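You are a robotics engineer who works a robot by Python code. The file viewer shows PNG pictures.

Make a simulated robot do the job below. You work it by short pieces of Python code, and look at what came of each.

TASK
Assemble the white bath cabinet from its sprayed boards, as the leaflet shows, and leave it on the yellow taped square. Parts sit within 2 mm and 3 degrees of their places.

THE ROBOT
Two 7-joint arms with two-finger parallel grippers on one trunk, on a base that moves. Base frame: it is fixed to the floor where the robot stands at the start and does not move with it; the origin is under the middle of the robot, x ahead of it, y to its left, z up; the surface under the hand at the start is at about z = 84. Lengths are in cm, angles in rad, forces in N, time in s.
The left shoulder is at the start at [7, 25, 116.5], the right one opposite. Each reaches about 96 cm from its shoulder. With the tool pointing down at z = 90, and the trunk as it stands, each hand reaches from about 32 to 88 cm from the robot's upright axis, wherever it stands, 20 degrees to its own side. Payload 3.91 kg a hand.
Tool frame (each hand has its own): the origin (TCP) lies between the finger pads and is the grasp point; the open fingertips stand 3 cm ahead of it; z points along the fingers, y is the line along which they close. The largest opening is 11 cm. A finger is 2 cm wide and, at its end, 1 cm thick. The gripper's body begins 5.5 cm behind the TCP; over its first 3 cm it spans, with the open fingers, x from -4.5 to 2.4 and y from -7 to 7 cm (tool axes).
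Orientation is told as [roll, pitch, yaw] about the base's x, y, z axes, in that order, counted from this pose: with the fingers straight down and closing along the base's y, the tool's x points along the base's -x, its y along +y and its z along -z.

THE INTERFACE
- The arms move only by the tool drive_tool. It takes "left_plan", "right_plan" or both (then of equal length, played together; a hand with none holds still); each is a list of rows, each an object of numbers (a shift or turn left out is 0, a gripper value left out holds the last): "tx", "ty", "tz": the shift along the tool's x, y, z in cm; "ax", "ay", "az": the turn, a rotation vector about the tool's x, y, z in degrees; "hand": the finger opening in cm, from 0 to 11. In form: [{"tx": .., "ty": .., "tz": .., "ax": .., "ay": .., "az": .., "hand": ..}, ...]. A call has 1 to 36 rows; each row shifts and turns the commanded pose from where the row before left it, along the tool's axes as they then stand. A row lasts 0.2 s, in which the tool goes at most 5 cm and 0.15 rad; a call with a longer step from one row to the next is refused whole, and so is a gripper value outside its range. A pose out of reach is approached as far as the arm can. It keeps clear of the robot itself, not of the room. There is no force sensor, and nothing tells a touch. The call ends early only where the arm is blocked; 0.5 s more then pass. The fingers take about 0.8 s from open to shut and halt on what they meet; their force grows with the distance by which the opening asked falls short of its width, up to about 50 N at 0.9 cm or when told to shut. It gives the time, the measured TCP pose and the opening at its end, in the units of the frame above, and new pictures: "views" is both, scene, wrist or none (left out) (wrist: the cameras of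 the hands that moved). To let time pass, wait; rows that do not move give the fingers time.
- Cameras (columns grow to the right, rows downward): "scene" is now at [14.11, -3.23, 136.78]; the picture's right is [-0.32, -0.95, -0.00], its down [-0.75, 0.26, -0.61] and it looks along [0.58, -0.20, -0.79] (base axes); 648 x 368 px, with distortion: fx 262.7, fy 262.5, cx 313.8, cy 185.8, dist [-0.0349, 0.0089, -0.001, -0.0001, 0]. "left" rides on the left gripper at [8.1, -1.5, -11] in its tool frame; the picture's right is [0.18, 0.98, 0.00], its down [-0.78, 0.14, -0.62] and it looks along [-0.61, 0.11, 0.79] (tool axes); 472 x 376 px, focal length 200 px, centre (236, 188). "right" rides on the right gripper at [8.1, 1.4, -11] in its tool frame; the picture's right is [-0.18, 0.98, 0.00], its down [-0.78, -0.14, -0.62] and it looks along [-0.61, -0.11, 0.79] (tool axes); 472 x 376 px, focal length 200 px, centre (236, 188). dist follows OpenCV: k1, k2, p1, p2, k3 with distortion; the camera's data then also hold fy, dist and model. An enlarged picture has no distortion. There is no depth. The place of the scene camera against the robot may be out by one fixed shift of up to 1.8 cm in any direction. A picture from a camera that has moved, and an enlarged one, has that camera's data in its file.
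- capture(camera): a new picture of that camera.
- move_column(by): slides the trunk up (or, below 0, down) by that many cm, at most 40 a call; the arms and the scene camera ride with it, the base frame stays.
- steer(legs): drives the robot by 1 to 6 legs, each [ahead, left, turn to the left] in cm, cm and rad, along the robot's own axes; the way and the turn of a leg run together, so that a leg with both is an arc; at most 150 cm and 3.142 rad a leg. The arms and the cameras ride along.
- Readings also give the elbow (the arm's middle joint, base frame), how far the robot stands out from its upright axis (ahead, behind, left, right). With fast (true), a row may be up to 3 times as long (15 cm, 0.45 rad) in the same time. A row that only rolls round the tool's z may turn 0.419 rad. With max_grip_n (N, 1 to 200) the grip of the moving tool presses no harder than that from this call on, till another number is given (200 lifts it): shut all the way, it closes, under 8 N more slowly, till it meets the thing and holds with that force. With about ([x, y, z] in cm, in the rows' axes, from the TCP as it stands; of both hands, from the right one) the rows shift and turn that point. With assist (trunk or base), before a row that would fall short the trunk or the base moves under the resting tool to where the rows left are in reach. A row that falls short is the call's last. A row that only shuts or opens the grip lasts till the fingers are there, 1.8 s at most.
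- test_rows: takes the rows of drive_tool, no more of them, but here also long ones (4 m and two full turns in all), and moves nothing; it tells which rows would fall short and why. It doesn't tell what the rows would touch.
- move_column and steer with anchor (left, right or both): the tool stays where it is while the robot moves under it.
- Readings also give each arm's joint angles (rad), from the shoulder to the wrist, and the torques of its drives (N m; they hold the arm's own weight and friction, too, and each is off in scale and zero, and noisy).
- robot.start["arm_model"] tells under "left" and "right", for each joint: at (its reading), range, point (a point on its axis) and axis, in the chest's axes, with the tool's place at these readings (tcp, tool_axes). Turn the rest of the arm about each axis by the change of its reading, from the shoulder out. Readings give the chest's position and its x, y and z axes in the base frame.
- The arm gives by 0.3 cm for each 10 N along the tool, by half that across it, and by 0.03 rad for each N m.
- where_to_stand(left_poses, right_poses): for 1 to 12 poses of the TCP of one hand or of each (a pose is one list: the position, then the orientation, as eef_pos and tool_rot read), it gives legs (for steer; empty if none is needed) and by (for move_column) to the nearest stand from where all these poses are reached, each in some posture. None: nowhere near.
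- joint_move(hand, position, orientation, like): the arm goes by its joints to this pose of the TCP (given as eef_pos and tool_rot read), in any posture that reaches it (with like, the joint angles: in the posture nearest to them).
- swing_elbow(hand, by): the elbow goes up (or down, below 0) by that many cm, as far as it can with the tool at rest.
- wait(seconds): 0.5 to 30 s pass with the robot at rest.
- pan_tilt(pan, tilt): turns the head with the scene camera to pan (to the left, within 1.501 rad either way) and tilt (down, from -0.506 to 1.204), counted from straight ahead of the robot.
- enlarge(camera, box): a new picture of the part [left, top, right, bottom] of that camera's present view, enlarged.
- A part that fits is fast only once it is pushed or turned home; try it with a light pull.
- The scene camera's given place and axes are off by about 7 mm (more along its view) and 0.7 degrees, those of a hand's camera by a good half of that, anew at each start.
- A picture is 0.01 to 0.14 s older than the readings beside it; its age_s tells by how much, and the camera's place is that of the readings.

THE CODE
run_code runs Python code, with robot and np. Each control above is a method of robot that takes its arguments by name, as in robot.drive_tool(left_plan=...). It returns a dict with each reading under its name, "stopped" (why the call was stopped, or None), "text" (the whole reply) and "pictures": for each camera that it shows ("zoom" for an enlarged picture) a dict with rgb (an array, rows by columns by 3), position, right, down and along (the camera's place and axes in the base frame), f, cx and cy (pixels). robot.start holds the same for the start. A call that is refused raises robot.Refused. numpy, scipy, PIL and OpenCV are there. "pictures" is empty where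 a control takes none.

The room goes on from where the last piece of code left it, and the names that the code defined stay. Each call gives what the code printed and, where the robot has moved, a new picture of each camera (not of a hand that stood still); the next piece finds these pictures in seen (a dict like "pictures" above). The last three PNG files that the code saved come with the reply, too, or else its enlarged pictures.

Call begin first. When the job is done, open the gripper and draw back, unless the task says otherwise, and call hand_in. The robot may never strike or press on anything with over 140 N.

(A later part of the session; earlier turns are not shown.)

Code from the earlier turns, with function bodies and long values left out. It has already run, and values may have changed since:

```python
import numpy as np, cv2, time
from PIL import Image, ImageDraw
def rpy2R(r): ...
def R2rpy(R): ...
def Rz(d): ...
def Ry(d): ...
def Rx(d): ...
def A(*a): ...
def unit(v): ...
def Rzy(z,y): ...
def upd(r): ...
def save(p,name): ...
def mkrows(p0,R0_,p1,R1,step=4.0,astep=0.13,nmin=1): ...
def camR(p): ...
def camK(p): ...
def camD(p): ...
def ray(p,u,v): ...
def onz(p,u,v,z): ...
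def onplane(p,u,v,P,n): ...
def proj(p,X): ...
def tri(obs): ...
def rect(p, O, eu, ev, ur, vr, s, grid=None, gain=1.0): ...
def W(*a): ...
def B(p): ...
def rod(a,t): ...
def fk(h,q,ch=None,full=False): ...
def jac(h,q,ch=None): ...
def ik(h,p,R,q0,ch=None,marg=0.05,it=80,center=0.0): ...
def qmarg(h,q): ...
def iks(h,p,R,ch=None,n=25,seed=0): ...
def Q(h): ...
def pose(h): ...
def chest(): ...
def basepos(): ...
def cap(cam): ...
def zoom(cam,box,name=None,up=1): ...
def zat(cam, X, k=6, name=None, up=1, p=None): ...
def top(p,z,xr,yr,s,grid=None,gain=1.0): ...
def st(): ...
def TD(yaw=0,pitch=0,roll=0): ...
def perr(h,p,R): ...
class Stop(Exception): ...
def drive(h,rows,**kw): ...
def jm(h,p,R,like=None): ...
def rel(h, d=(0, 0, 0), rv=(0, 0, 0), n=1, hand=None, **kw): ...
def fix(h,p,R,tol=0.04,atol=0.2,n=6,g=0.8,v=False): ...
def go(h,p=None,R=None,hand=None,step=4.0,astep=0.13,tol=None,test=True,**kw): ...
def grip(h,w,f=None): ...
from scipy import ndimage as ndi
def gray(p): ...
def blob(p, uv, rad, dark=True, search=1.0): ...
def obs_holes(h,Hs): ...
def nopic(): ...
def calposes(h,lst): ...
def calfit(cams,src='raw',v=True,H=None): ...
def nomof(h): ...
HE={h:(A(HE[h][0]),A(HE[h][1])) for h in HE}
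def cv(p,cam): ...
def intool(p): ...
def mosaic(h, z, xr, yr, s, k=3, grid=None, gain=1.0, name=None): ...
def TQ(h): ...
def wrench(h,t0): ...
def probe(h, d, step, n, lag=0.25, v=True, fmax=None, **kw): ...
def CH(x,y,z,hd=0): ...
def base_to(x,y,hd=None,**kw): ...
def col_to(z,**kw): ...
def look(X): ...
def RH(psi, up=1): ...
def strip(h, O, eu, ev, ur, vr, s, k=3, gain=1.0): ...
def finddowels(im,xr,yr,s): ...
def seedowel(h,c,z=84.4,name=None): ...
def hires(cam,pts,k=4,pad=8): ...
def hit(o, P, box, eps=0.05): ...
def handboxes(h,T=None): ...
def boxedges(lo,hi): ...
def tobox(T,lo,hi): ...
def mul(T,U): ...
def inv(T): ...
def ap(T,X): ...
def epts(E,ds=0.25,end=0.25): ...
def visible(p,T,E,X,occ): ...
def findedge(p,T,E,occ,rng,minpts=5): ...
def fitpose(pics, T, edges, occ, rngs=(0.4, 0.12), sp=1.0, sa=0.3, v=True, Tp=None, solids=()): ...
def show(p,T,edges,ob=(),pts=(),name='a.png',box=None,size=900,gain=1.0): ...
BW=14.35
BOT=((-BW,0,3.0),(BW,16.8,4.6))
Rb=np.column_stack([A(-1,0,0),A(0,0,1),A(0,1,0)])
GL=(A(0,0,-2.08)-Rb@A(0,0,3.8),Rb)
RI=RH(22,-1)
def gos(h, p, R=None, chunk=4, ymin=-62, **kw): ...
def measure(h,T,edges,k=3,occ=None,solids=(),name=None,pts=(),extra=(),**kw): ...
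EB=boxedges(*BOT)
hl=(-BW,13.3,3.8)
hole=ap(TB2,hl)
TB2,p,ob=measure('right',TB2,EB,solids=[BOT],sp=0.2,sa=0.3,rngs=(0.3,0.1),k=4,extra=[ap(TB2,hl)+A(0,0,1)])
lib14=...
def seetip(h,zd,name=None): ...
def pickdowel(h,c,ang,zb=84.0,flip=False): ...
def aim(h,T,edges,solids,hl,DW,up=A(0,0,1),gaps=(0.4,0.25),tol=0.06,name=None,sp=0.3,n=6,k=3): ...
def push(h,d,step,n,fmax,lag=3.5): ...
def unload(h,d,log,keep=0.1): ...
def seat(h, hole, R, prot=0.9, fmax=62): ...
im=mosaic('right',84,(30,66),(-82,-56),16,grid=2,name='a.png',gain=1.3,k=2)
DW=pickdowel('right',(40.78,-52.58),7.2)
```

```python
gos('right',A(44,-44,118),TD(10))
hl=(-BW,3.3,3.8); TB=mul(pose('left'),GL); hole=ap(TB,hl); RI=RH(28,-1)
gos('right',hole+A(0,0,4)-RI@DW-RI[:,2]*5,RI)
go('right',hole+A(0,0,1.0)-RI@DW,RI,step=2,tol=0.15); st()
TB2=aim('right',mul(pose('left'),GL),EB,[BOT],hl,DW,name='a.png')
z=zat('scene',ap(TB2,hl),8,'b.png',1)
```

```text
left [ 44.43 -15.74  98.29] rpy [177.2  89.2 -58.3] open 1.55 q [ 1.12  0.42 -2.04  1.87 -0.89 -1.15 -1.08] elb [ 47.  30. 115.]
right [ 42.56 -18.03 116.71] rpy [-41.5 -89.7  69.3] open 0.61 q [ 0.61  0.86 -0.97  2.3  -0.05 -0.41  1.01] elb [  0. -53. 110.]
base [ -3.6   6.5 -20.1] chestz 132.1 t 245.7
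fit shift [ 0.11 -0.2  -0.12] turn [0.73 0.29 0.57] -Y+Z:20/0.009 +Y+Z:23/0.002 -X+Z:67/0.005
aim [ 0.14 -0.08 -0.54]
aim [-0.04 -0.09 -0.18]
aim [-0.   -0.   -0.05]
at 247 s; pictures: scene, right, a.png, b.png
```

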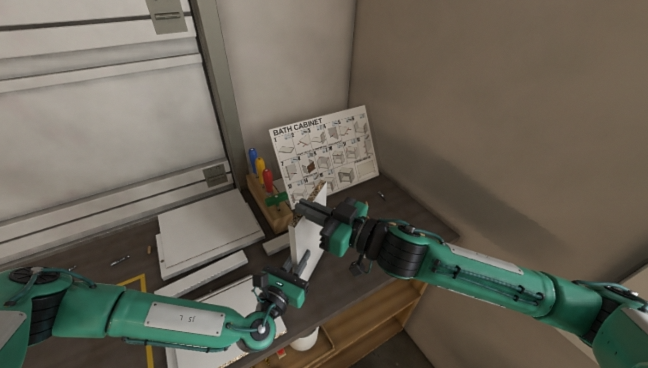

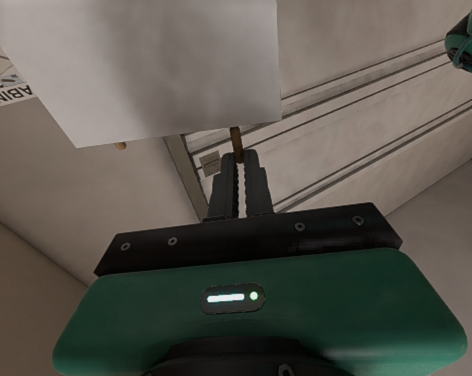

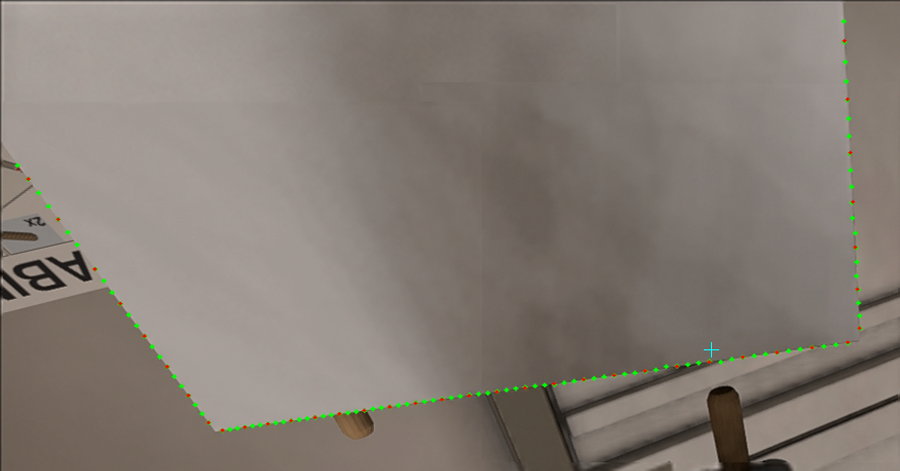

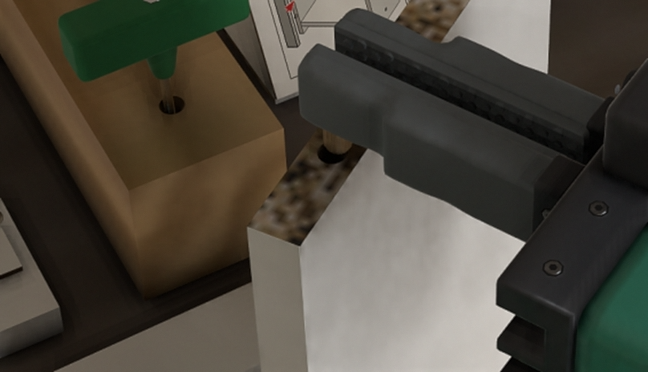

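```python
rel('right',RI[:,2]*0.1)
z0=pose('right')[0][2]
log=push('right',(0,0,-1),0.25,14,20); unload('right',(0,0,-1),log); print('went',z0-pose('right')[0][2])
if z0-pose('right')[0][2]>0.9:
    seat('right',ap(TB2,hl),RI)
    go('right',ap(TB2,(-BW,8.3,3.8))+A(0,0,7.5)-RI[:,2]*6,RI,hand=4)
    TB2,p,ob=measure('right',TB2,EB,solids=[BOT],sp=0.2,sa=0.3,rngs=(0.3,0.1),k=4,extra=[ap(TB2,(-BW-1,y,3.8)) for y in (3.3,13.3)])
    save(rect(p,ap(TB2,(-BW,0,3.8)),TB2[1][:,1],TB2[1][:,0],(-1,18),(-2,1),50,grid=1,gain=1.5),'a.png')
st()
```

```text
push 0.24/-0 0.37/1 0.60/5 0.67/10 0.78/11 1.00/14 1.02/18 1.29/18 1.34/21
went 1.3499999999999943
push 0.26/1 0.26/11 0.29/17 0.30/22 0.50/27 0.65/31 0.83/36 0.99/40 1.13/44 1.34/48 1.39/53 1.44/61 1.45/69
stands out 0.96
fit shift [-0.    0.07  0.08] turn [0.01 0.34 0.03] +Y+Z:14/0.009 -X+Z:46/0.005
left [ 44.43 -15.74  98.13] rpy [177.8  89.  -57.5] open 1.55 q [ 1.12  0.42 -2.04  1.87 -0.89 -1.15 -1.08] elb [ 47.  30. 115.]
right [ 42.73 -23.58 120.29] rpy [122.4 -89.7 -94.3] open 4.02 q [ 0.7   1.02 -0.94  2.28  0.1  -0.29  1.03] elb [ -3. -56. 116.]
base [ -3.6   6.5 -20.1] chestz 131.89 t 267.5
at 268 s; pictures: scene, right, a.png
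```

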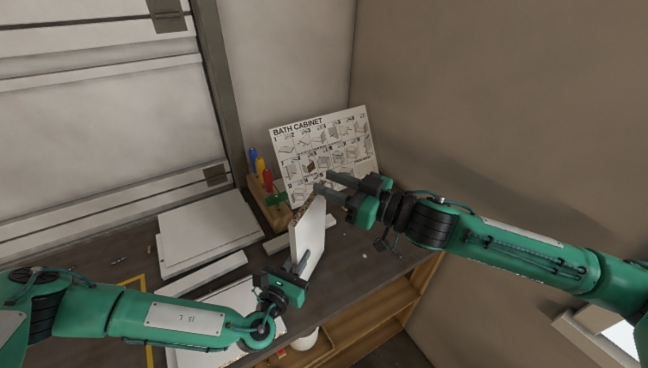

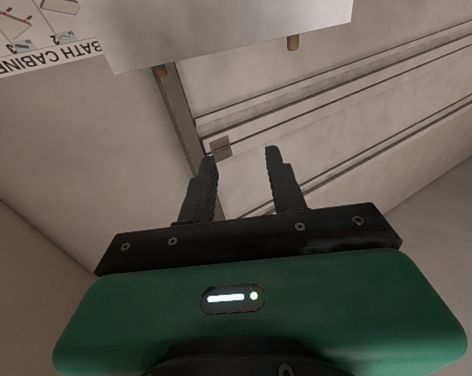

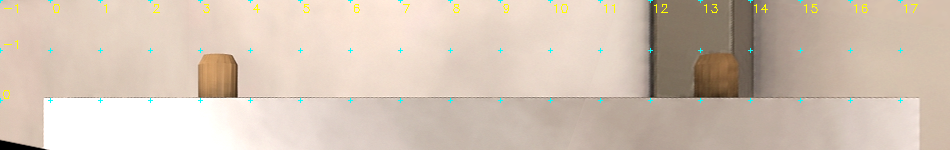

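```python
gos('right',A(38,-36,112),RH(30,-1)@Ry(0))
gos('right',A(40,-36,108),TD(35,-45)); st()
TB2,p,ob=measure('right',TB2,EB,solids=[BOT],sp=0.5,sa=1,name='a.png')
def showT(T): print('o',T[0].round(2),'X',T[1][:,0].round(3),'Y',T[1][:,1].round(3),'Z',T[1][:,2].round(3))
open('lib.py','a').write('''
def showT(T): print('o',T[0].round(2),'X',T[1][:,0].round(3),'Y',T[1][:,1].round(3),'Z',T[1][:,2].round(3))
''')
showT(TB2); showT(mul(pose('left'),GL)); print(ap(TB2,[(BW,0,3.8),(BW,16.8,3.8),(-BW,0,3.8),(-BW,16.8,3.8)]))
```

```text
left [ 44.5  -15.78  98.28] rpy [-175.9   88.9  -51.1] open 1.55 q [ 1.11  0.42 -2.04  1.87 -0.9  -1.15 -1.08] elb [ 48.  30. 115.]
right [ 39.81 -36.35 107.79] rpy [ -0.3 -44.7  35.3] open 4.02 q [ 2.11  1.03 -2.56  2.06 -1.36  0.22  2.88] elb [  1. -58. 142.]
base [ -3.6   6.5 -20.1] chestz 132.33 t 272.2
fit shift [ 0.19 -0.19 -0.  ] turn [-0.2  -0.12 -0.55] -Y+Z:81/0.007 +Y+Z:96/0.006 +X+Z:67/0.001
o [ 46.5  -12.01  98.31] X [-0.001 -0.004 -1.   ] Y [ 0.567 -0.824  0.003] Z [-0.824 -0.567  0.003]
o [ 46.43 -11.9   98.25] X [ 0.012 -0.015 -1.   ] Y [ 0.57  -0.821  0.019] Z [-0.821 -0.57  -0.001]
[[ 43.36101797 -14.21672507  83.97331307]
 [ 52.88801134 -28.05415454  84.01739225]
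 [ 43.37943242 -14.11262348 112.67311836]
 [ 52.90642579 -27.95005295 112.71719754]]
at 272 s; pictures: scene, right, left, a.png
```

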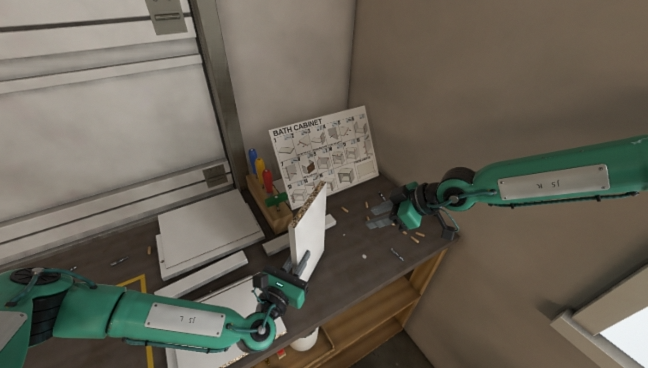

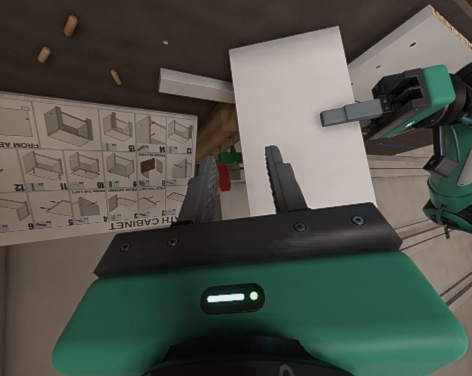

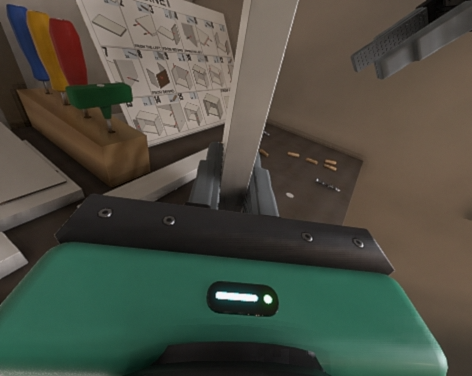

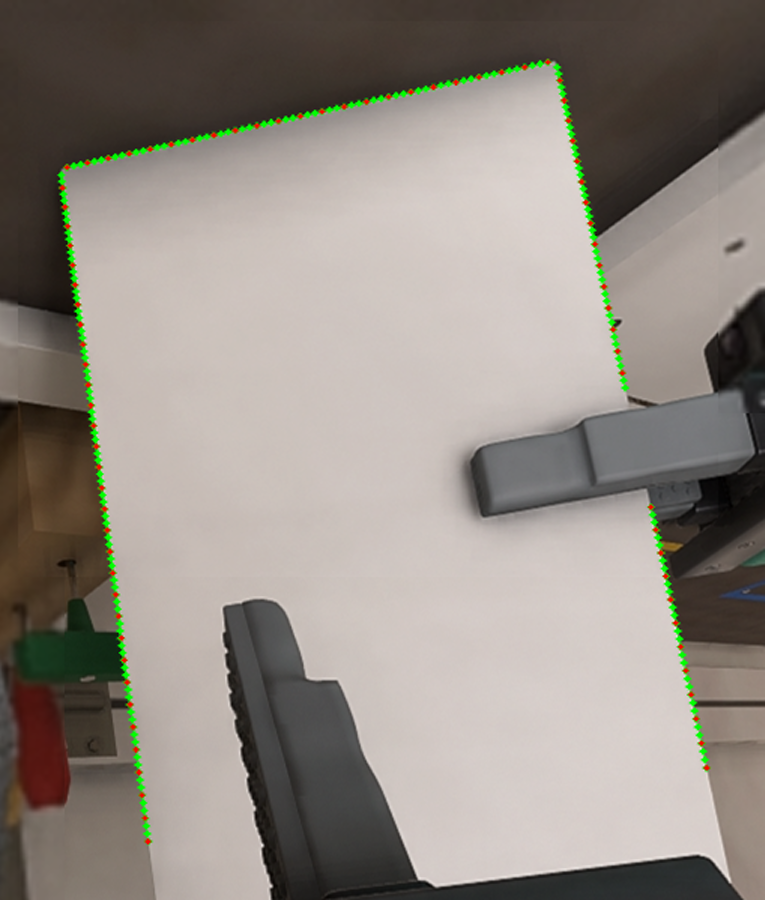

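```python
psi=np.degrees(np.arctan2(TB2[1][1,1],TB2[1][0,1])); print(psi)
rel('left',(0,0,0.2))
grip('left',2.4); st()
Tg=ap(TB2,(0,4.4,3.8)); Tg[2]=98.35
go('left',Tg,RH(psi,1),step=1); print(fix('left',Tg,RH(psi,1),tol=0.06,atol=0.25))
print(grip('left',0))
go('left',Tg+A(0,0,3),RH(psi,1),step=1)
GL=(A(0,0,-4.4)-Rb@A(0,0,3.8),Rb)
Tl=cap('left')['tool']
TB2,p,ob=measure('right',mul(Tl,GL),EB,solids=[BOT],sp=0.3,sa=1)
G=mul(inv(Tl),TB2); showT(G); showT(GL); st(); nopic()
```

```text
-55.45280454951733
left [ 44.49 -15.8   98.16] rpy [-12.   89.7 112.8] open 2.38 q [ 1.12  0.42 -2.04  1.88 -0.87 -1.14 -1.09] elb [ 47.  30. 115.]
right [ 39.94 -36.4  107.88] rpy [ -0.3 -44.7  35.3] open 4.02 q [ 2.1   1.03 -2.56  2.06 -1.35  0.22  2.88] elb [  1. -58. 142.]
base [ -3.6   6.5 -20.1] chestz 132.29 t 274.0
(array([-0.09786828, -0.03079217, -0.05      ]), array([0.00552782, 0.21744332, 0.1624471 ]))
1.57
fit shift [-0.09  0.01  0.08] turn [-0.29  0.29 -0.15] -Y+Z:70/0.008 +Y+Z:85/0.006 +X+Z:67/0.001
o [ 0.03 -3.8  -4.46] X [-1.     0.007  0.001] Y [0.001 0.003 1.   ] Z [ 0.007  1.    -0.003]
o [ 0.  -3.8 -4.4] X [-1.  0.  0.] Y [0. 0. 1.] Z [0. 1. 0.]
left [ 45.97 -17.83 101.22] rpy [ 123.9   90.  -111.9] open 1.57 q [ 1.16  0.41 -1.99  1.88 -0.8  -1.09 -1.12] elb [ 48.  29. 116.]
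right [ 39.95 -36.42 107.87] rpy [ -0.3 -44.7  35.2] open 4.02 q [ 2.11  1.03 -2.56  2.06 -1.35  0.22  2.88] elb [  1. -58. 141.]
base [ -3.6   6.5 -20.1] chestz 132.29 t 279.9
at 280 s; pictures: scene, left, n.png
```

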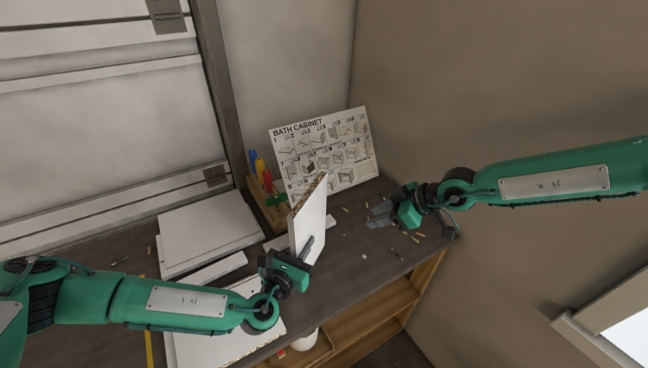

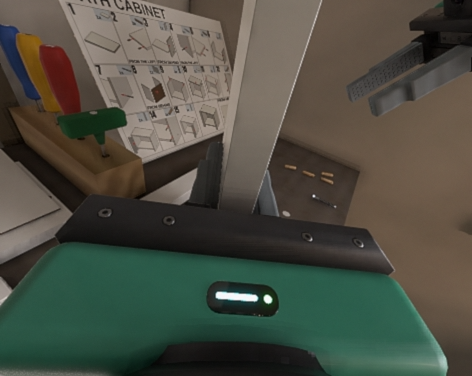

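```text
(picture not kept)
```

```python
lib15=r'''
QRD=[1.43,0.87,-1.42,1.52,1.47,-1.61,0.17]; QRL=[0.62,0.98,-0.83,2.2,0.14,-0.33,0.96]
def jml(h,p,R,like):
    q,e=ik(h,A(p),R,like)
    if e>0.2: print('ik miss',e,q.round(2)); raise Stop('ik')
    return jm(h,A(p),R,q)
'''
open('lib.py','a').write(lib15); exec(lib15)
gos('right',A(44,-42,122),TD(35,-45))
jml('right',A(48,-40,122),TD(0),QRD); st()
go('left',A(44,-8,108),RH(-35,1))
base_to(-16,7,-8); st()
go('left',A(36,0,108),RH(-5,1))
go('left',A(36,0,108),Rx(-90)@RH(0,1)); go('left',A(38,-2,108),RH(-0.9,-1)); st()
look(A(44,-5,90))
```

```text
left [ 46.   -17.83 101.22] rpy [-138.8   90.   -14.8] open 1.57 q [ 1.18  0.4  -2.    1.89 -0.79 -1.1  -1.12] elb [ 48.  29. 117.]
right [ 48.05 -39.95 121.95] rpy [-0.1  0.   0.1] open 4.02 q [ 1.57  0.74 -1.32  1.56  1.56 -1.82  0.47] elb [ 14. -54. 132.]
base [ -3.6   6.5 -20.1] chestz 131.94 t 286.8
left [ 33.3    2.69 107.93] rpy [  82.1   89.7 -120.5] open 1.57 q [ 1.13  0.5  -1.93  2.22 -0.66 -1.59 -1.38] elb [ 28.  44. 116.]
right [ 44.24 -27.62 121.94] rpy [-0.1 -0.1 12.2] open 4.02 q [ 1.56  0.74 -1.32  1.56  1.56 -1.81  0.47] elb [ 14. -49. 132.]
base [-16.5   6.8  -7.7] chestz 132.17 t 290.6
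left [ 37.95  -1.98 108.12] rpy [-172.5  -89.9  171.6] open 1.57 q [ 0.41  0.16 -1.1   1.94 -1.03 -1.38  1.18] elb [11. 33. 96.]
right [ 44.15 -27.78 121.94] rpy [-0.1 -0.1 12.2] open 4.02 q [ 1.56  0.74 -1.32  1.56  1.56 -1.81  0.47] elb [ 15. -48. 132.]
base [-16.5   6.8  -7.7] chestz 132.08 t 298.5
at 300 s; pictures: scene, right, left
```

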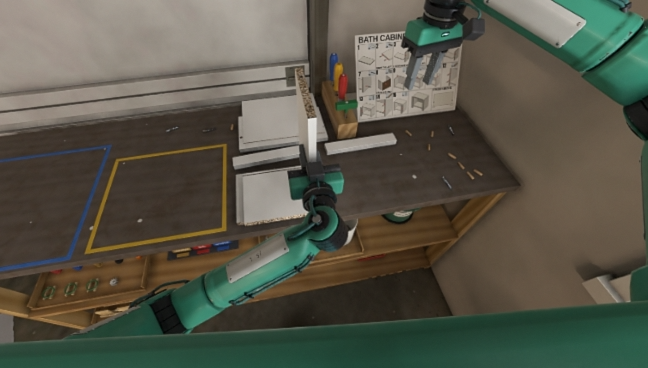

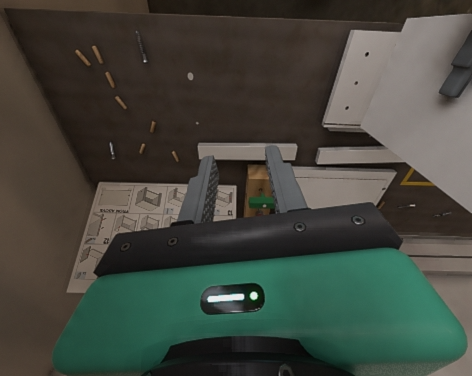

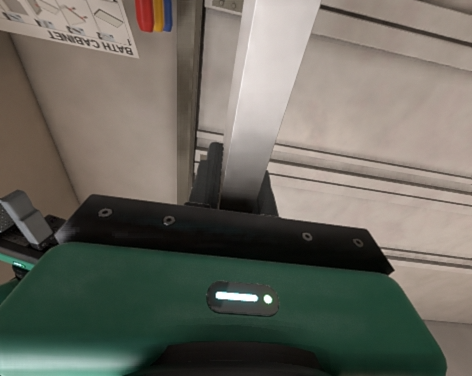

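```python
lib16=r'''
def camlook(h,X,az,el,dist,off=18):
    R=TD(az,-(90-el-off)); d=Rz(az)@A(np.cos(np.radians(el)),0,-np.sin(np.radians(el)))
    return A(X)-d*dist-R@HE[h][0],R
BW=14.35
BOT=((-BW,0,3.0),(BW,16.8,4.6)); SL=((-BW-1.6,0,0),(-BW,17.8,24.4)); SR=((BW,0,0),(BW+1.6,17.8,24.4))
EB=boxedges(*BOT); ESL=boxedges(*SL); ESR=boxedges(*SR)
def frame(pt,P,X=None,Y=None,Z=None):
    if X is None: X=np.cross(Y,Z)
    if Y is None: Y=np.cross(Z,X)
    if Z is None: Z=np.cross(X,Y)
    R=np.column_stack([X,Y,Z]); return (A(P)-R@A(pt),R)
def holeat(p,T,pt,r=0.4,search=1.0):
    X=ap(T,pt); b=blob(p,proj(p,X),r*p['f']/((X-p['position'])@p['along']),search=search); return None if b is None else b[0]
'''
open('lib.py','a').write(lib16); exec(lib16)
TS=frame((-BW,8.3,3.8),(43.5,-3.26,87.2),X=A(0,0,1),Y=Rz(-0.92)@A(1,0,0))
P,R=camlook('right',A(43.5,-3.3,87.5),80,33,27); print(P)
gos('right',A(44,-26,108),TD(50,-20),hand=11); gos('right',P,R); st()
occ=handboxes('left')+handboxes('right')+[tobox(mul(pose('left'),GL),*BOT)]
E=[e for e in ESL if '+X' in e[4] or e[4]=='-X-Z']
TS2,p,ob=measure('right',TS,E,occ=occ,solids=[SL],sp=0.1,sa=0.2,name='a.png',pts=[(-BW,y,3.8) for y in (3.3,8.3,13.3)],extra=[ap(TS,(-BW,y,3.8)) for y in (3.3,8.3,13.3)])
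for y in (3.3,8.3,13.3):
    uv=holeat(p,TS2,(-BW,y,3.8)); print(y,ap(inv(TS2),onplane(p,*uv,ap(TS2,(-BW,0,0)),TS2[1][:,0])).round(3))
```

```text
[ 43.26488871 -12.31279974  98.75580901]
left [ 38.07  -1.95 107.94] rpy [-165.2  -89.8  164.4] open 1.57 q [ 0.41  0.15 -1.1   1.94 -1.03 -1.38  1.18] elb [11. 33. 96.]
right [ 43.5  -12.02  98.93] rpy [  0.1 -38.8  79.7] open 10.97 q [ 1.03  0.69 -1.26  1.59  1.64 -1.03 -0.83] elb [ 12. -47. 117.]
base [-16.5   6.8  -7.7] chestz 132.12 t 303.9
fit shift [-0.09 -0.33  0.28] turn [-0.02 -0.05  0.11] -X-Z:71/0.006 +X-Z:67/0.006 +X-Y:63/0.002 +X+Y:78/0.005
3.3 [-14.35    3.443   3.709]
8.3 [-14.35    8.341   3.711]
13.3 [-14.35   13.251   3.716]
at 304 s; pictures: scene, right, left, a.png
```

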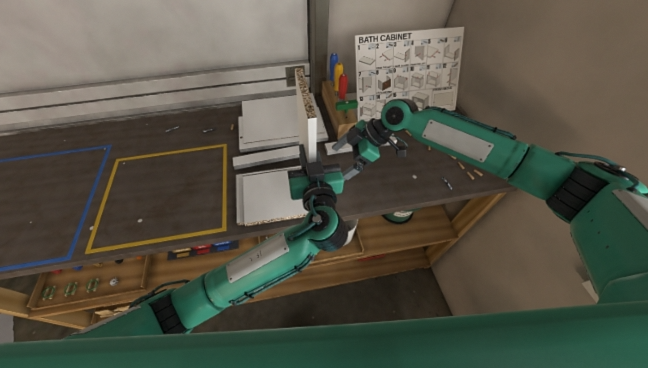

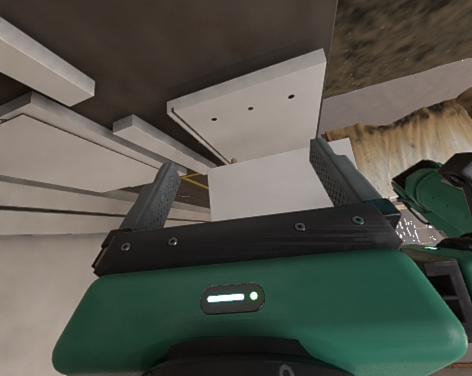

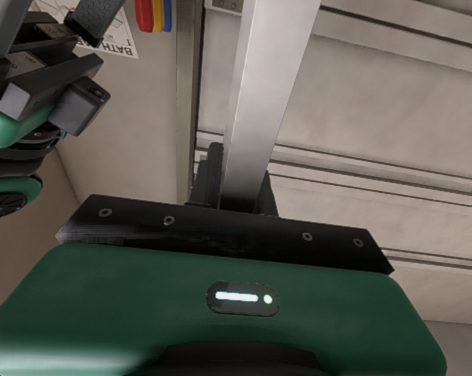

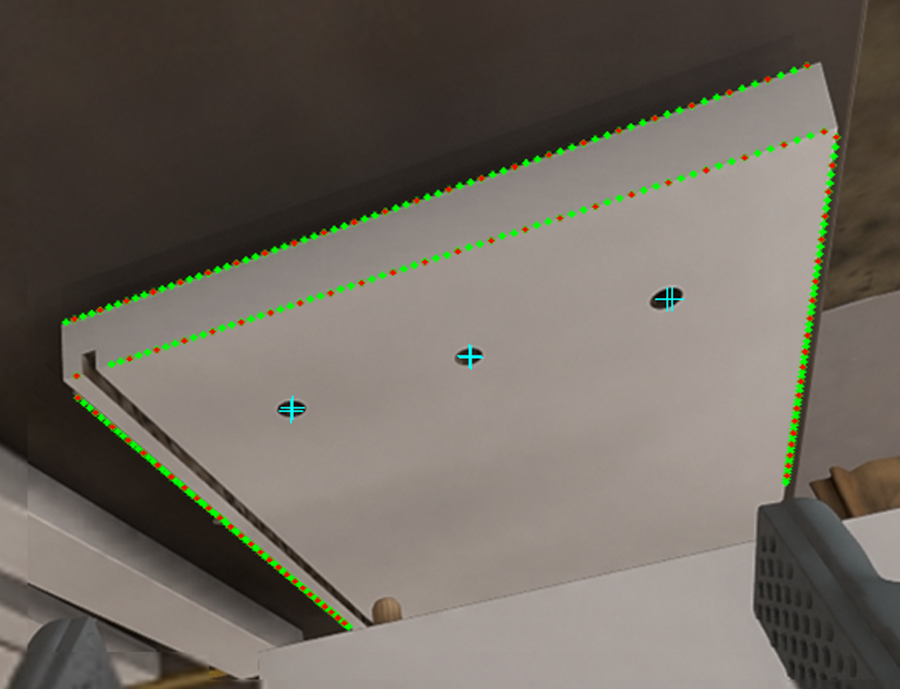

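```python
gos('right',P+A(0,-6,12),R)
P2,R2=camlook('right',A(50.4,-2,106),112,25,27); print(P2)
gos('right',P2,R2); st()
z=zat('right',A(50.4,-2,102),2.5,'a.png',2)
ps=cap('scene')
z=zat('scene',A(80,-62,96),12,'b.png',1)
```

```text
[ 55.53098681 -11.13985861 115.90530322]
left [ 37.85  -1.93 108.11] rpy [-177.7  -89.8  176.8] open 1.57 q [ 0.4   0.16 -1.11  1.94 -1.04 -1.38  1.19] elb [11. 33. 96.]
right [ 55.55 -11.12 115.71] rpy [ -0.2 -46.7 112. ] open 10.97 q [ 1.37  0.26 -1.13  0.76  1.98 -1.71 -1.55] elb [ 24. -33. 125.]
base [-16.5   6.8  -7.7] chestz 132.33 t 308.0
at 308 s; pictures: scene, right, left, a.png, b.png
```

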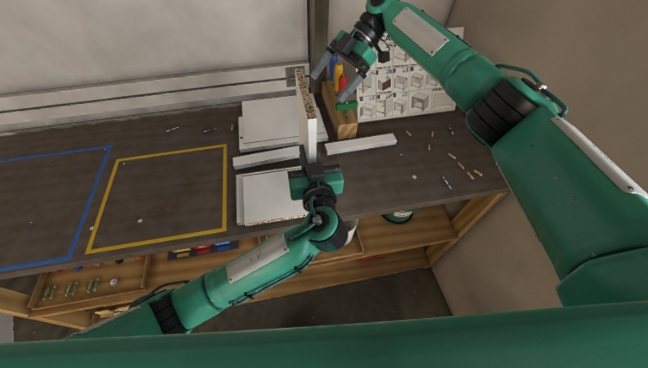

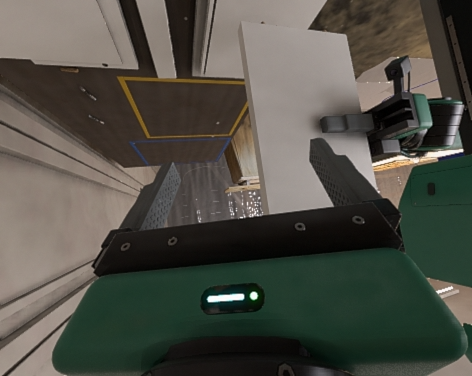

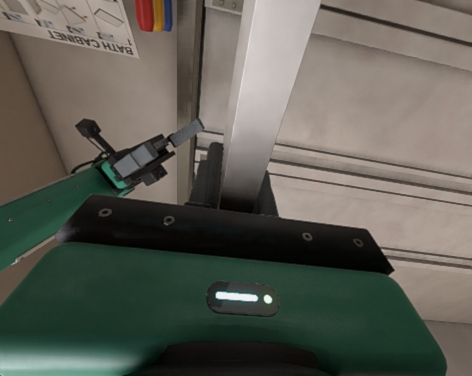

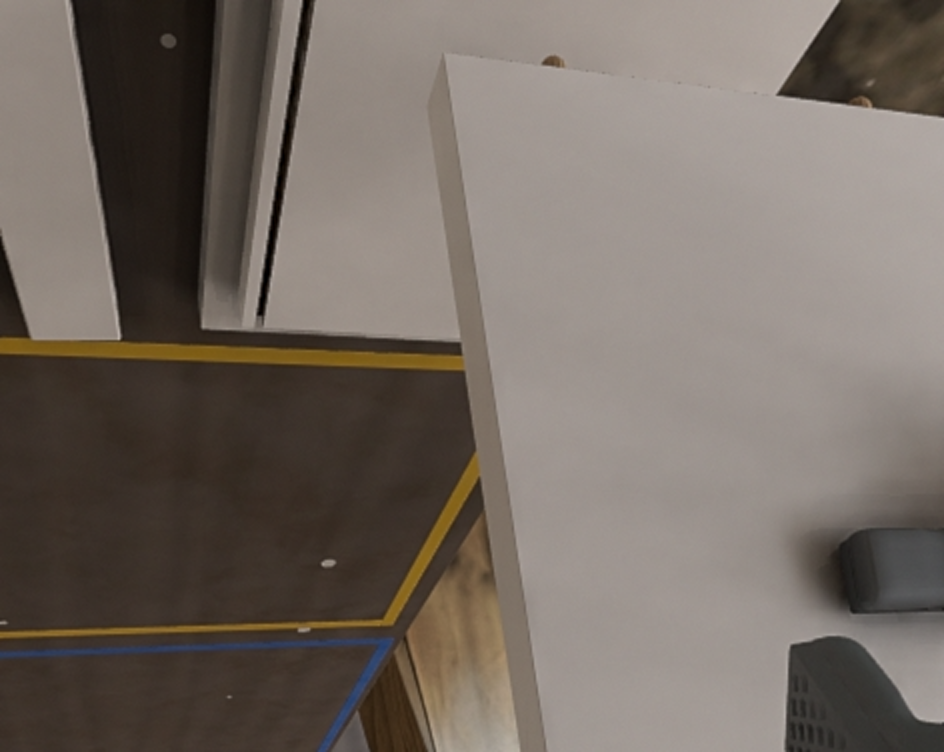

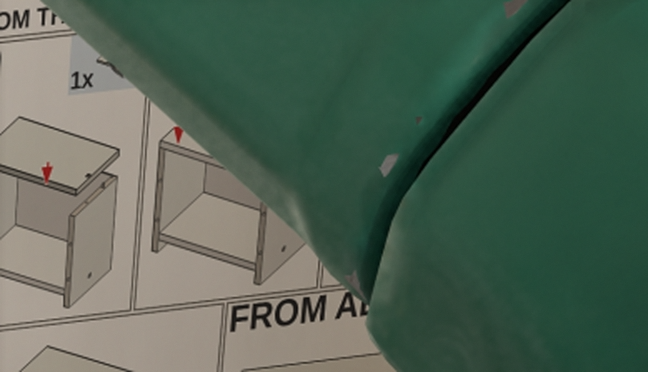

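```python
gos('right',A(52,-25,122),TD(60,-30)); 
P3,R3=camlook('right',A(79,-58,96),-15,22,30,off=12); print(P3)
gos('right',A(52,-40,118),TD(0,-40)); gos('right',P3,R3); st()
p=cap('right'); save(cv2.resize(p['rgb'][::-1,::-1],None,fx=2,fy=2),'a.png')
```

```text
[ 65.44156101 -55.74758544 107.9529816 ]
gos: off [ 0.17 -0.57 -0.14] [ 0.2  0.1 -0.1]
left [ 38.    -1.96 107.97] rpy [-178.9  -89.8  178.2] open 1.57 q [ 0.4   0.16 -1.11  1.93 -1.04 -1.38  1.19] elb [11. 33. 96.]
right [ 65.61 -56.31 107.81] rpy [  0.3 -55.8 -15.3] open 10.97 q [ 1.24  0.74 -1.26  0.84  0.98 -0.53  0.43] elb [ 13. -48. 123.]
base [-16.5   6.8  -7.7] chestz 132.44 t 317.2
at 317 s; pictures: scene, right, a.png
```

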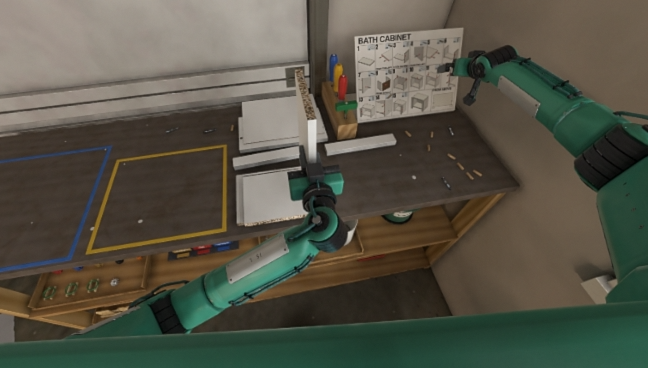

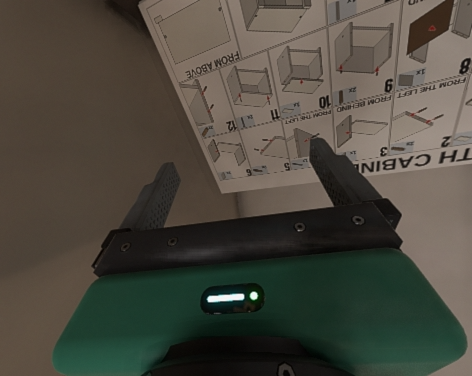

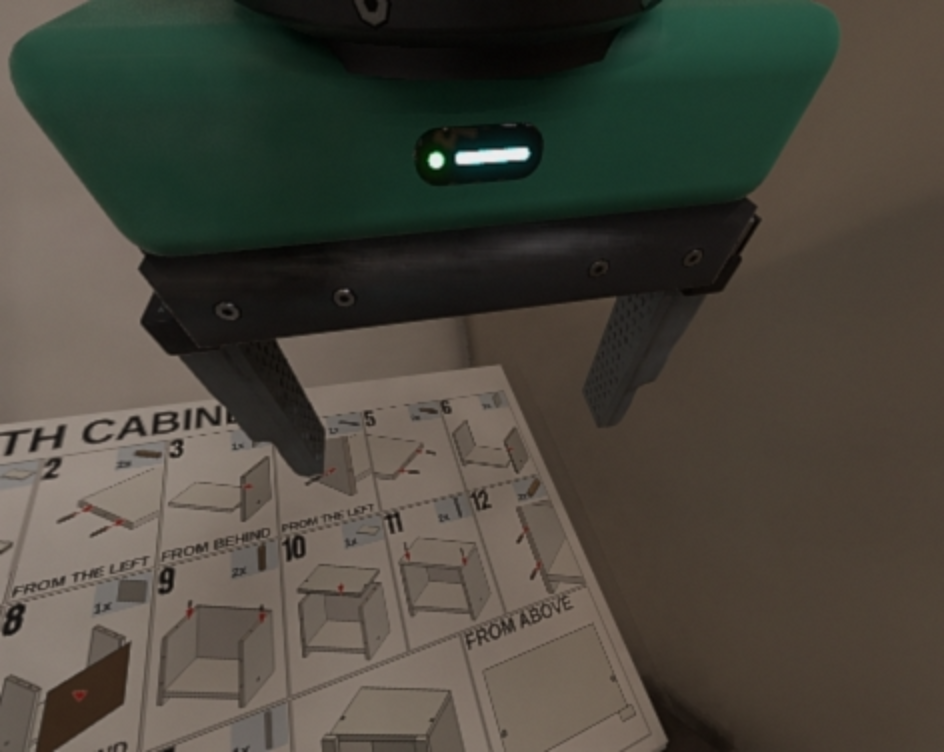

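```python
z=zoom('right',[172,68,222,128]); im=z['rgb'][::-1,::-1]; im=np.clip(im*1.8,0,255).astype(np.uint8); save(cv2.resize(im,None,fx=2.6,fy=2.6,interpolation=cv2.INTER_CUBIC),'a.png'); print(z['f'])
z=zoom('right',[385,100,450,150]); im=z['rgb'][::-1,::-1]; im=np.clip(im*1.5,0,255).astype(np.uint8); save(cv2.resize(im,None,fx=2,fy=2,interpolation=cv2.INTER_CUBIC),'b.png')
```

```text
1253.8
at 317 s; pictures: a.png, b.png
```

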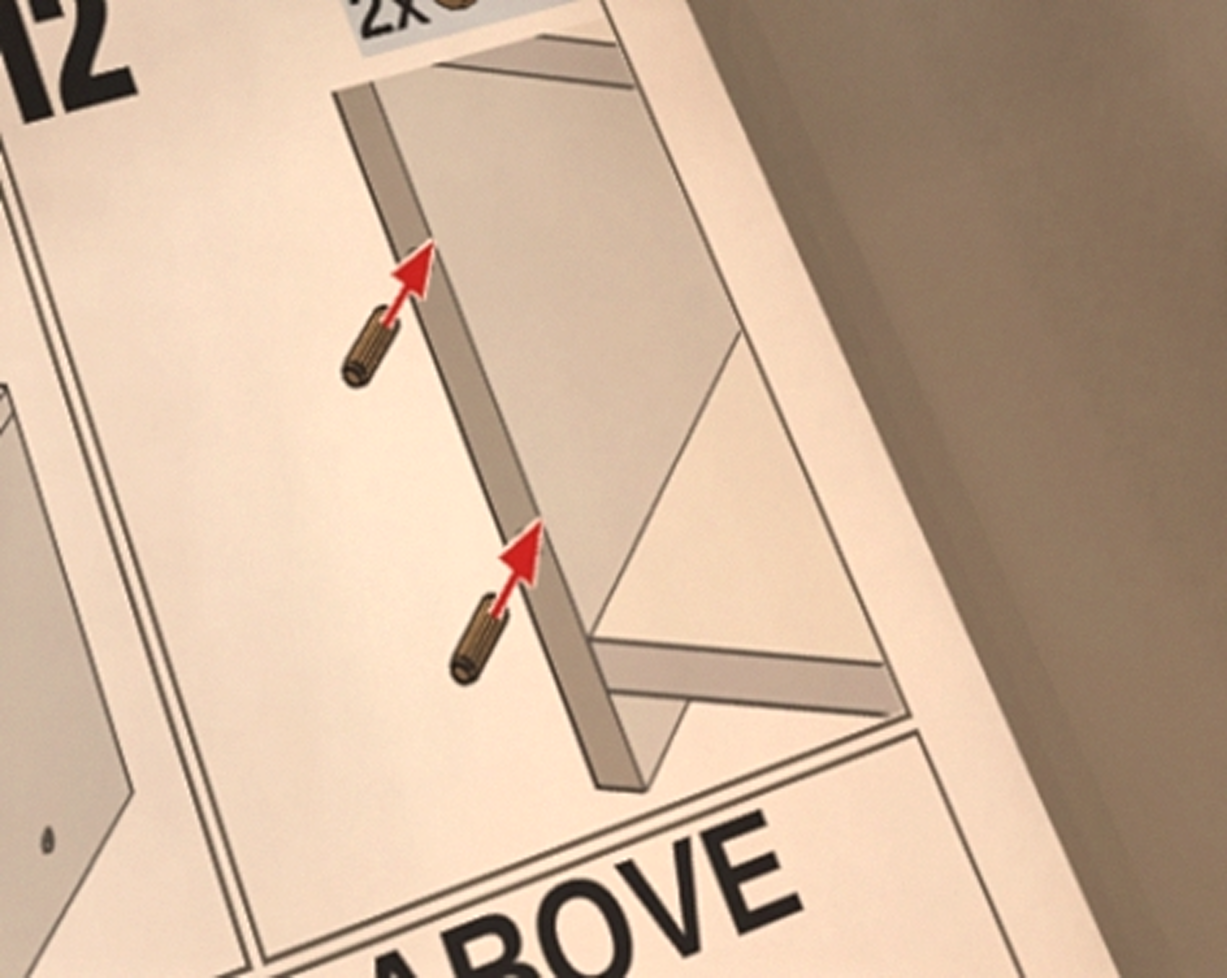

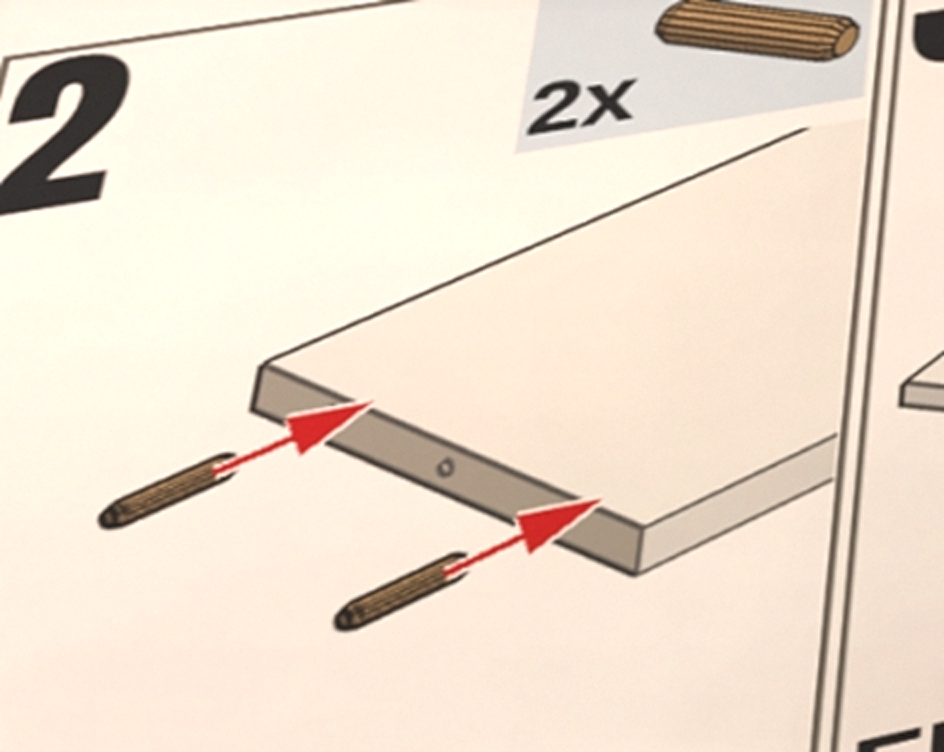

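```python
g=np.array(Image.open('a.png')).astype(np.float32).mean(2)
def dline(g,a,b,w=7):
    a,b=A(a),A(b); t=unit(b-a); n=A(-t[1],t[0]); s=np.arange(-w,w+.01,.25); P=[];Wd=[]
    for k in np.linspace(0,1,30):
        c=a+(b-a)*k; m=(c+s[:,None]*n); v=ndi.map_coordinates(g,[m[:,1],m[:,0]],order=1); base=np.minimum(v[:4].mean(),v[-4:].mean()); d=np.maximum(base-v-5,0)
        if d.sum()>0: P.append(c+n*(d@s)/d.sum()); Wd.append(d.sum()*.25)
    P=np.array(P); c=P.mean(0); u,s_,vt=np.linalg.svd(P-c); return c,vt[0],np.mean(Wd)
def isect(l1,l2): t=np.linalg.solve(np.c_[l1[1],-l2[1]],l2[0]-l1[0]); return l1[0]+t[0]*l1[1]
def dist(l,p): return (p-l[0])@A(l[1][1],-l[1][0])*np.sign(l[1][1])
Lu=dline(g,(445,272),(525,475)); Lu2=dline(g,(553,548),(578,612)); Ll=dline(g,(613,703),(641,775)); Lm=dline(g,(593,648),(605,680))
Lf=dline(g,(610,639),(870,663)); Ly=dline(g,(602,613),(733,347)); Lb=dline(g,(625,692),(870,713))
X=isect(Lf,Ly); print(X)
d=unit(Ll[0]-Lu[0]); Lside=(Lu[0],d)
print('corner off side edge',dist(Lside,X),'check',dist(Lside,Lu2[0]),'mid',dist(Lside,Lm[0]),'ink',Lu[2],Lu2[2],Lm[2],Ll[2])
save(cv2.resize(np.array(Image.open('a.png'))[580:740,530:690],None,fx=4,fy=4,interpolation=cv2.INTER_CUBIC),'c.png')
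```

```text
[587.83381781 639.02479749]
corner off side edge 2.1398389146431676 check 0.060112163848864635 mid 0.6207575134509383 ink 141.47008 140.3974 148.44356 141.45767
at 317 s; pictures: c.png
```

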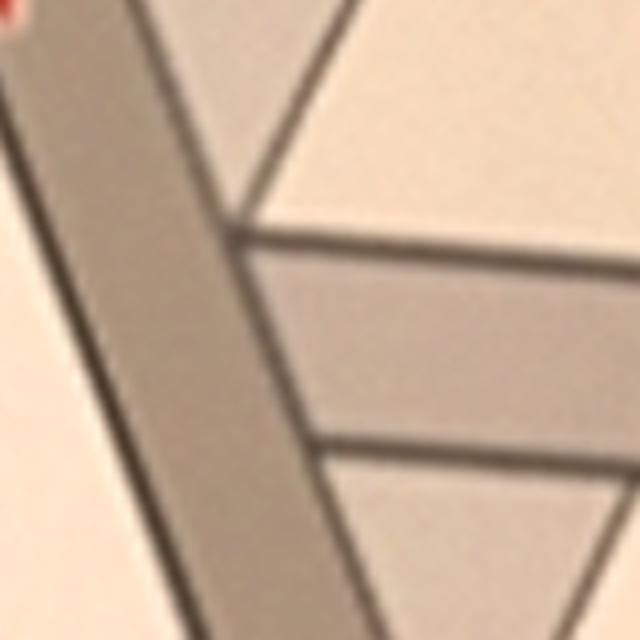

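```python
gos('right',A(62,-42,110),TD(0,-56)); st()
p=cap('right'); ps=cap('scene')
tl=18
O=A(73.5,-50,84); ev=A(-np.sin(np.radians(tl)),0,-np.cos(np.radians(tl)))
im=strip('right',O,A(0,-1,0),ev,(-23,16),(-31,-7),28,k=3,gain=1.5); save(im,'a.png')
```

```text
left [ 38.02  -1.99 107.93] rpy [ 172.5  -89.8 -173.3] open 1.57 q [ 0.4   0.16 -1.11  1.93 -1.04 -1.38  1.19] elb [11. 33. 96.]
right [ 61.68 -41.78 110.05] rpy [  0.2 -55.9  -0.2] open 10.97 q [ 1.22  0.85 -1.29  1.32  0.89 -0.61  0.56] elb [ 10. -51. 123.]
base [-16.5   6.8  -7.7] chestz 132.49 t 318.6
at 319 s; pictures: scene, right, left, a.png
```

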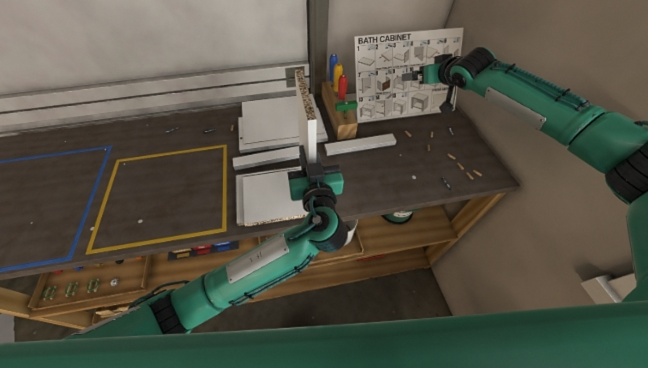

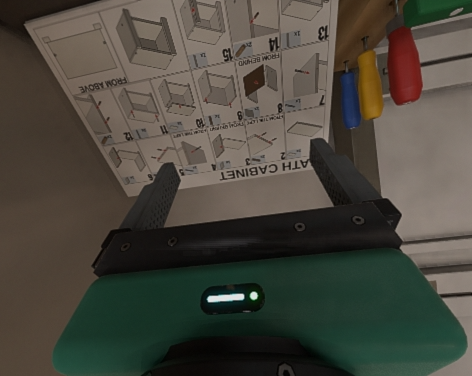

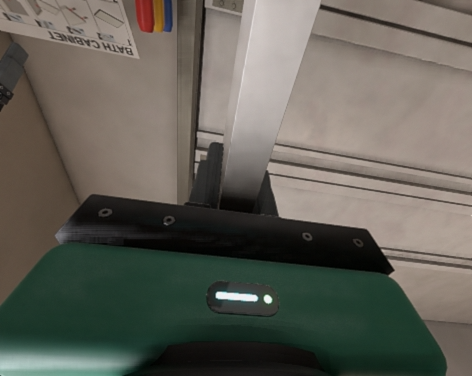

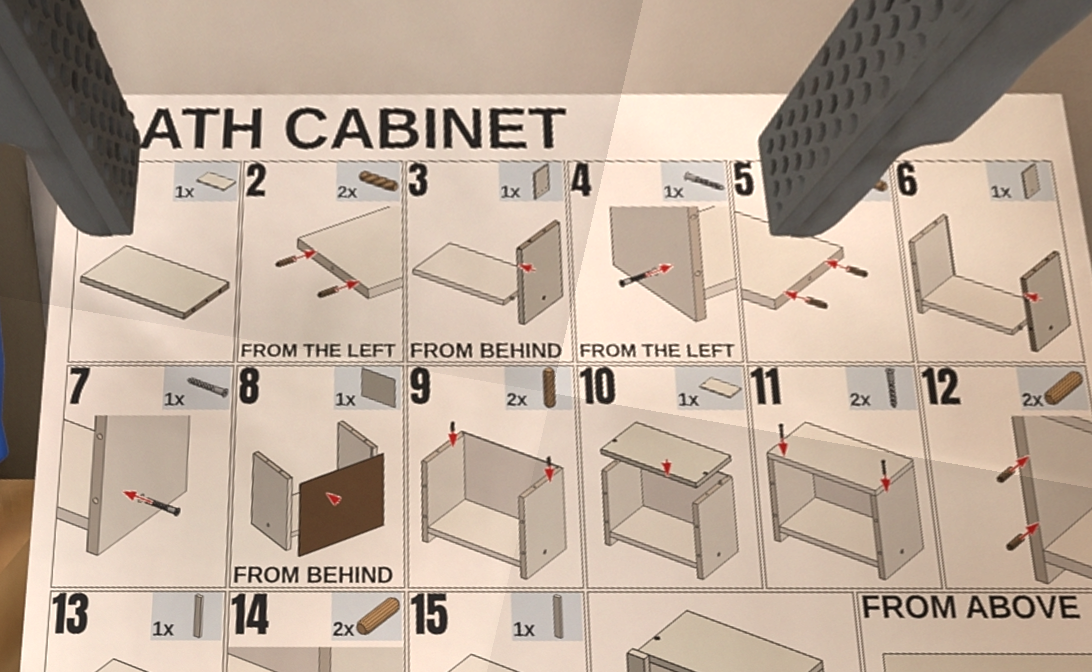

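```python
def W3(u,v): return O+A(0,-1,0)*(-23+u/28)+ev*(-31+v/28)
c=p['position']
n1=np.cross(W3(891.5,165)-c,W3(940,588)-c); n2=np.cross(W3(241,165)-c,W3(226,588)-c); dv=unit(np.cross(n1,n2)); dv*=-np.sign(dv[2]); print(dv,np.degrees(np.arctan2(-dv[0],-dv[2])))
nl=np.cross(A(0,-1,0),dv); ims=[]
for (u,v) in [(207,300),(333,268),(810,277)]:
    X=W3(u,v); z=zat('right',X,7); ims.append(rect(z,X,A(0,-1,0),dv,(-1.7,1.7),(-1.7,1.7),120,gain=1.5))
save(np.hstack(ims),'a.png')
```

```text
[-0.48871021  0.00430677 -0.87243555] 29.256140343592318
at 319 s; pictures: a.png
```

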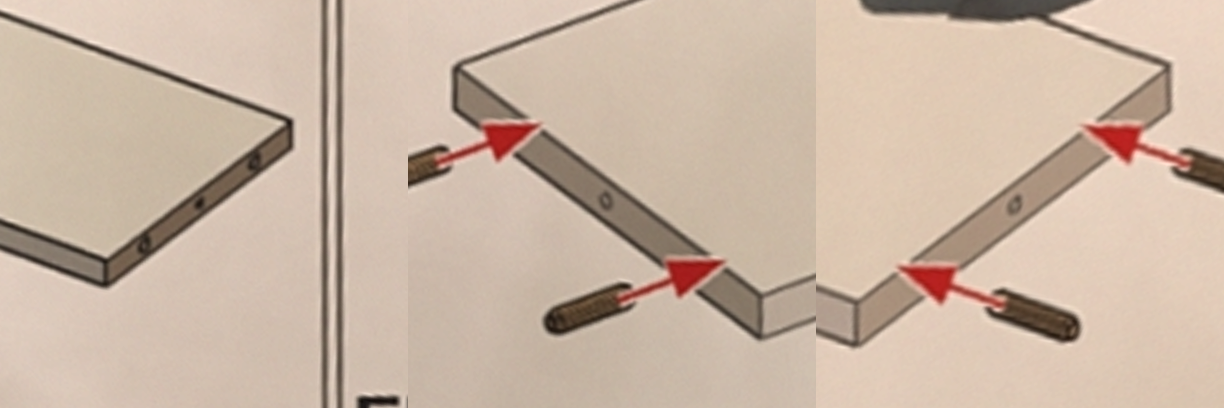

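```python
go('left',A(38,-2,104.2),RH(0,-1),tol=0.1)
Tl=cap('left')['tool']; TB=mul(Tl,GL); ctop=ap(TB,(BW,8.4,3.8)); print(ctop)
gos('right',A(50,-28,122),TD(30,0),hand=5)
gos('right',A(45,-18,125),TD(110,0)); gos('right',ctop+A(0,0,5.5),TD(180)); st()
ET=[e for e in EB]
TB2,p,ob=measure('right',TB,ET,solids=[BOT],sp=0.2,sa=0.3,name='a.png'); print(ap(TB2,(BW,8.4,3.8)))
```

```text
[ 42.09702359  -2.06846042 118.52217862]
left [ 38.12  -1.95 104.09] rpy [-170.8  -89.9  170.7] open 1.57 q [ 0.38  0.16 -1.12  1.86 -1.09 -1.36  1.27] elb [10. 33. 96.]
right [ 42.19  -2.18 123.72] rpy [  0.5   0.  179.7] open 4.98 q [ 1.66  0.3  -1.41  1.54  1.65 -1.77 -2.01] elb [ 24. -34. 136.]
base [-16.5   6.8  -7.7] chestz 131.97 t 334.7
fit shift [-0.   -0.03 -0.  ] turn [ 0.    0.02 -0.18] +X+Z:59/0.004
[ 42.09450519  -2.09153484 118.51906723]
at 335 s; pictures: scene, right, left, a.png
```

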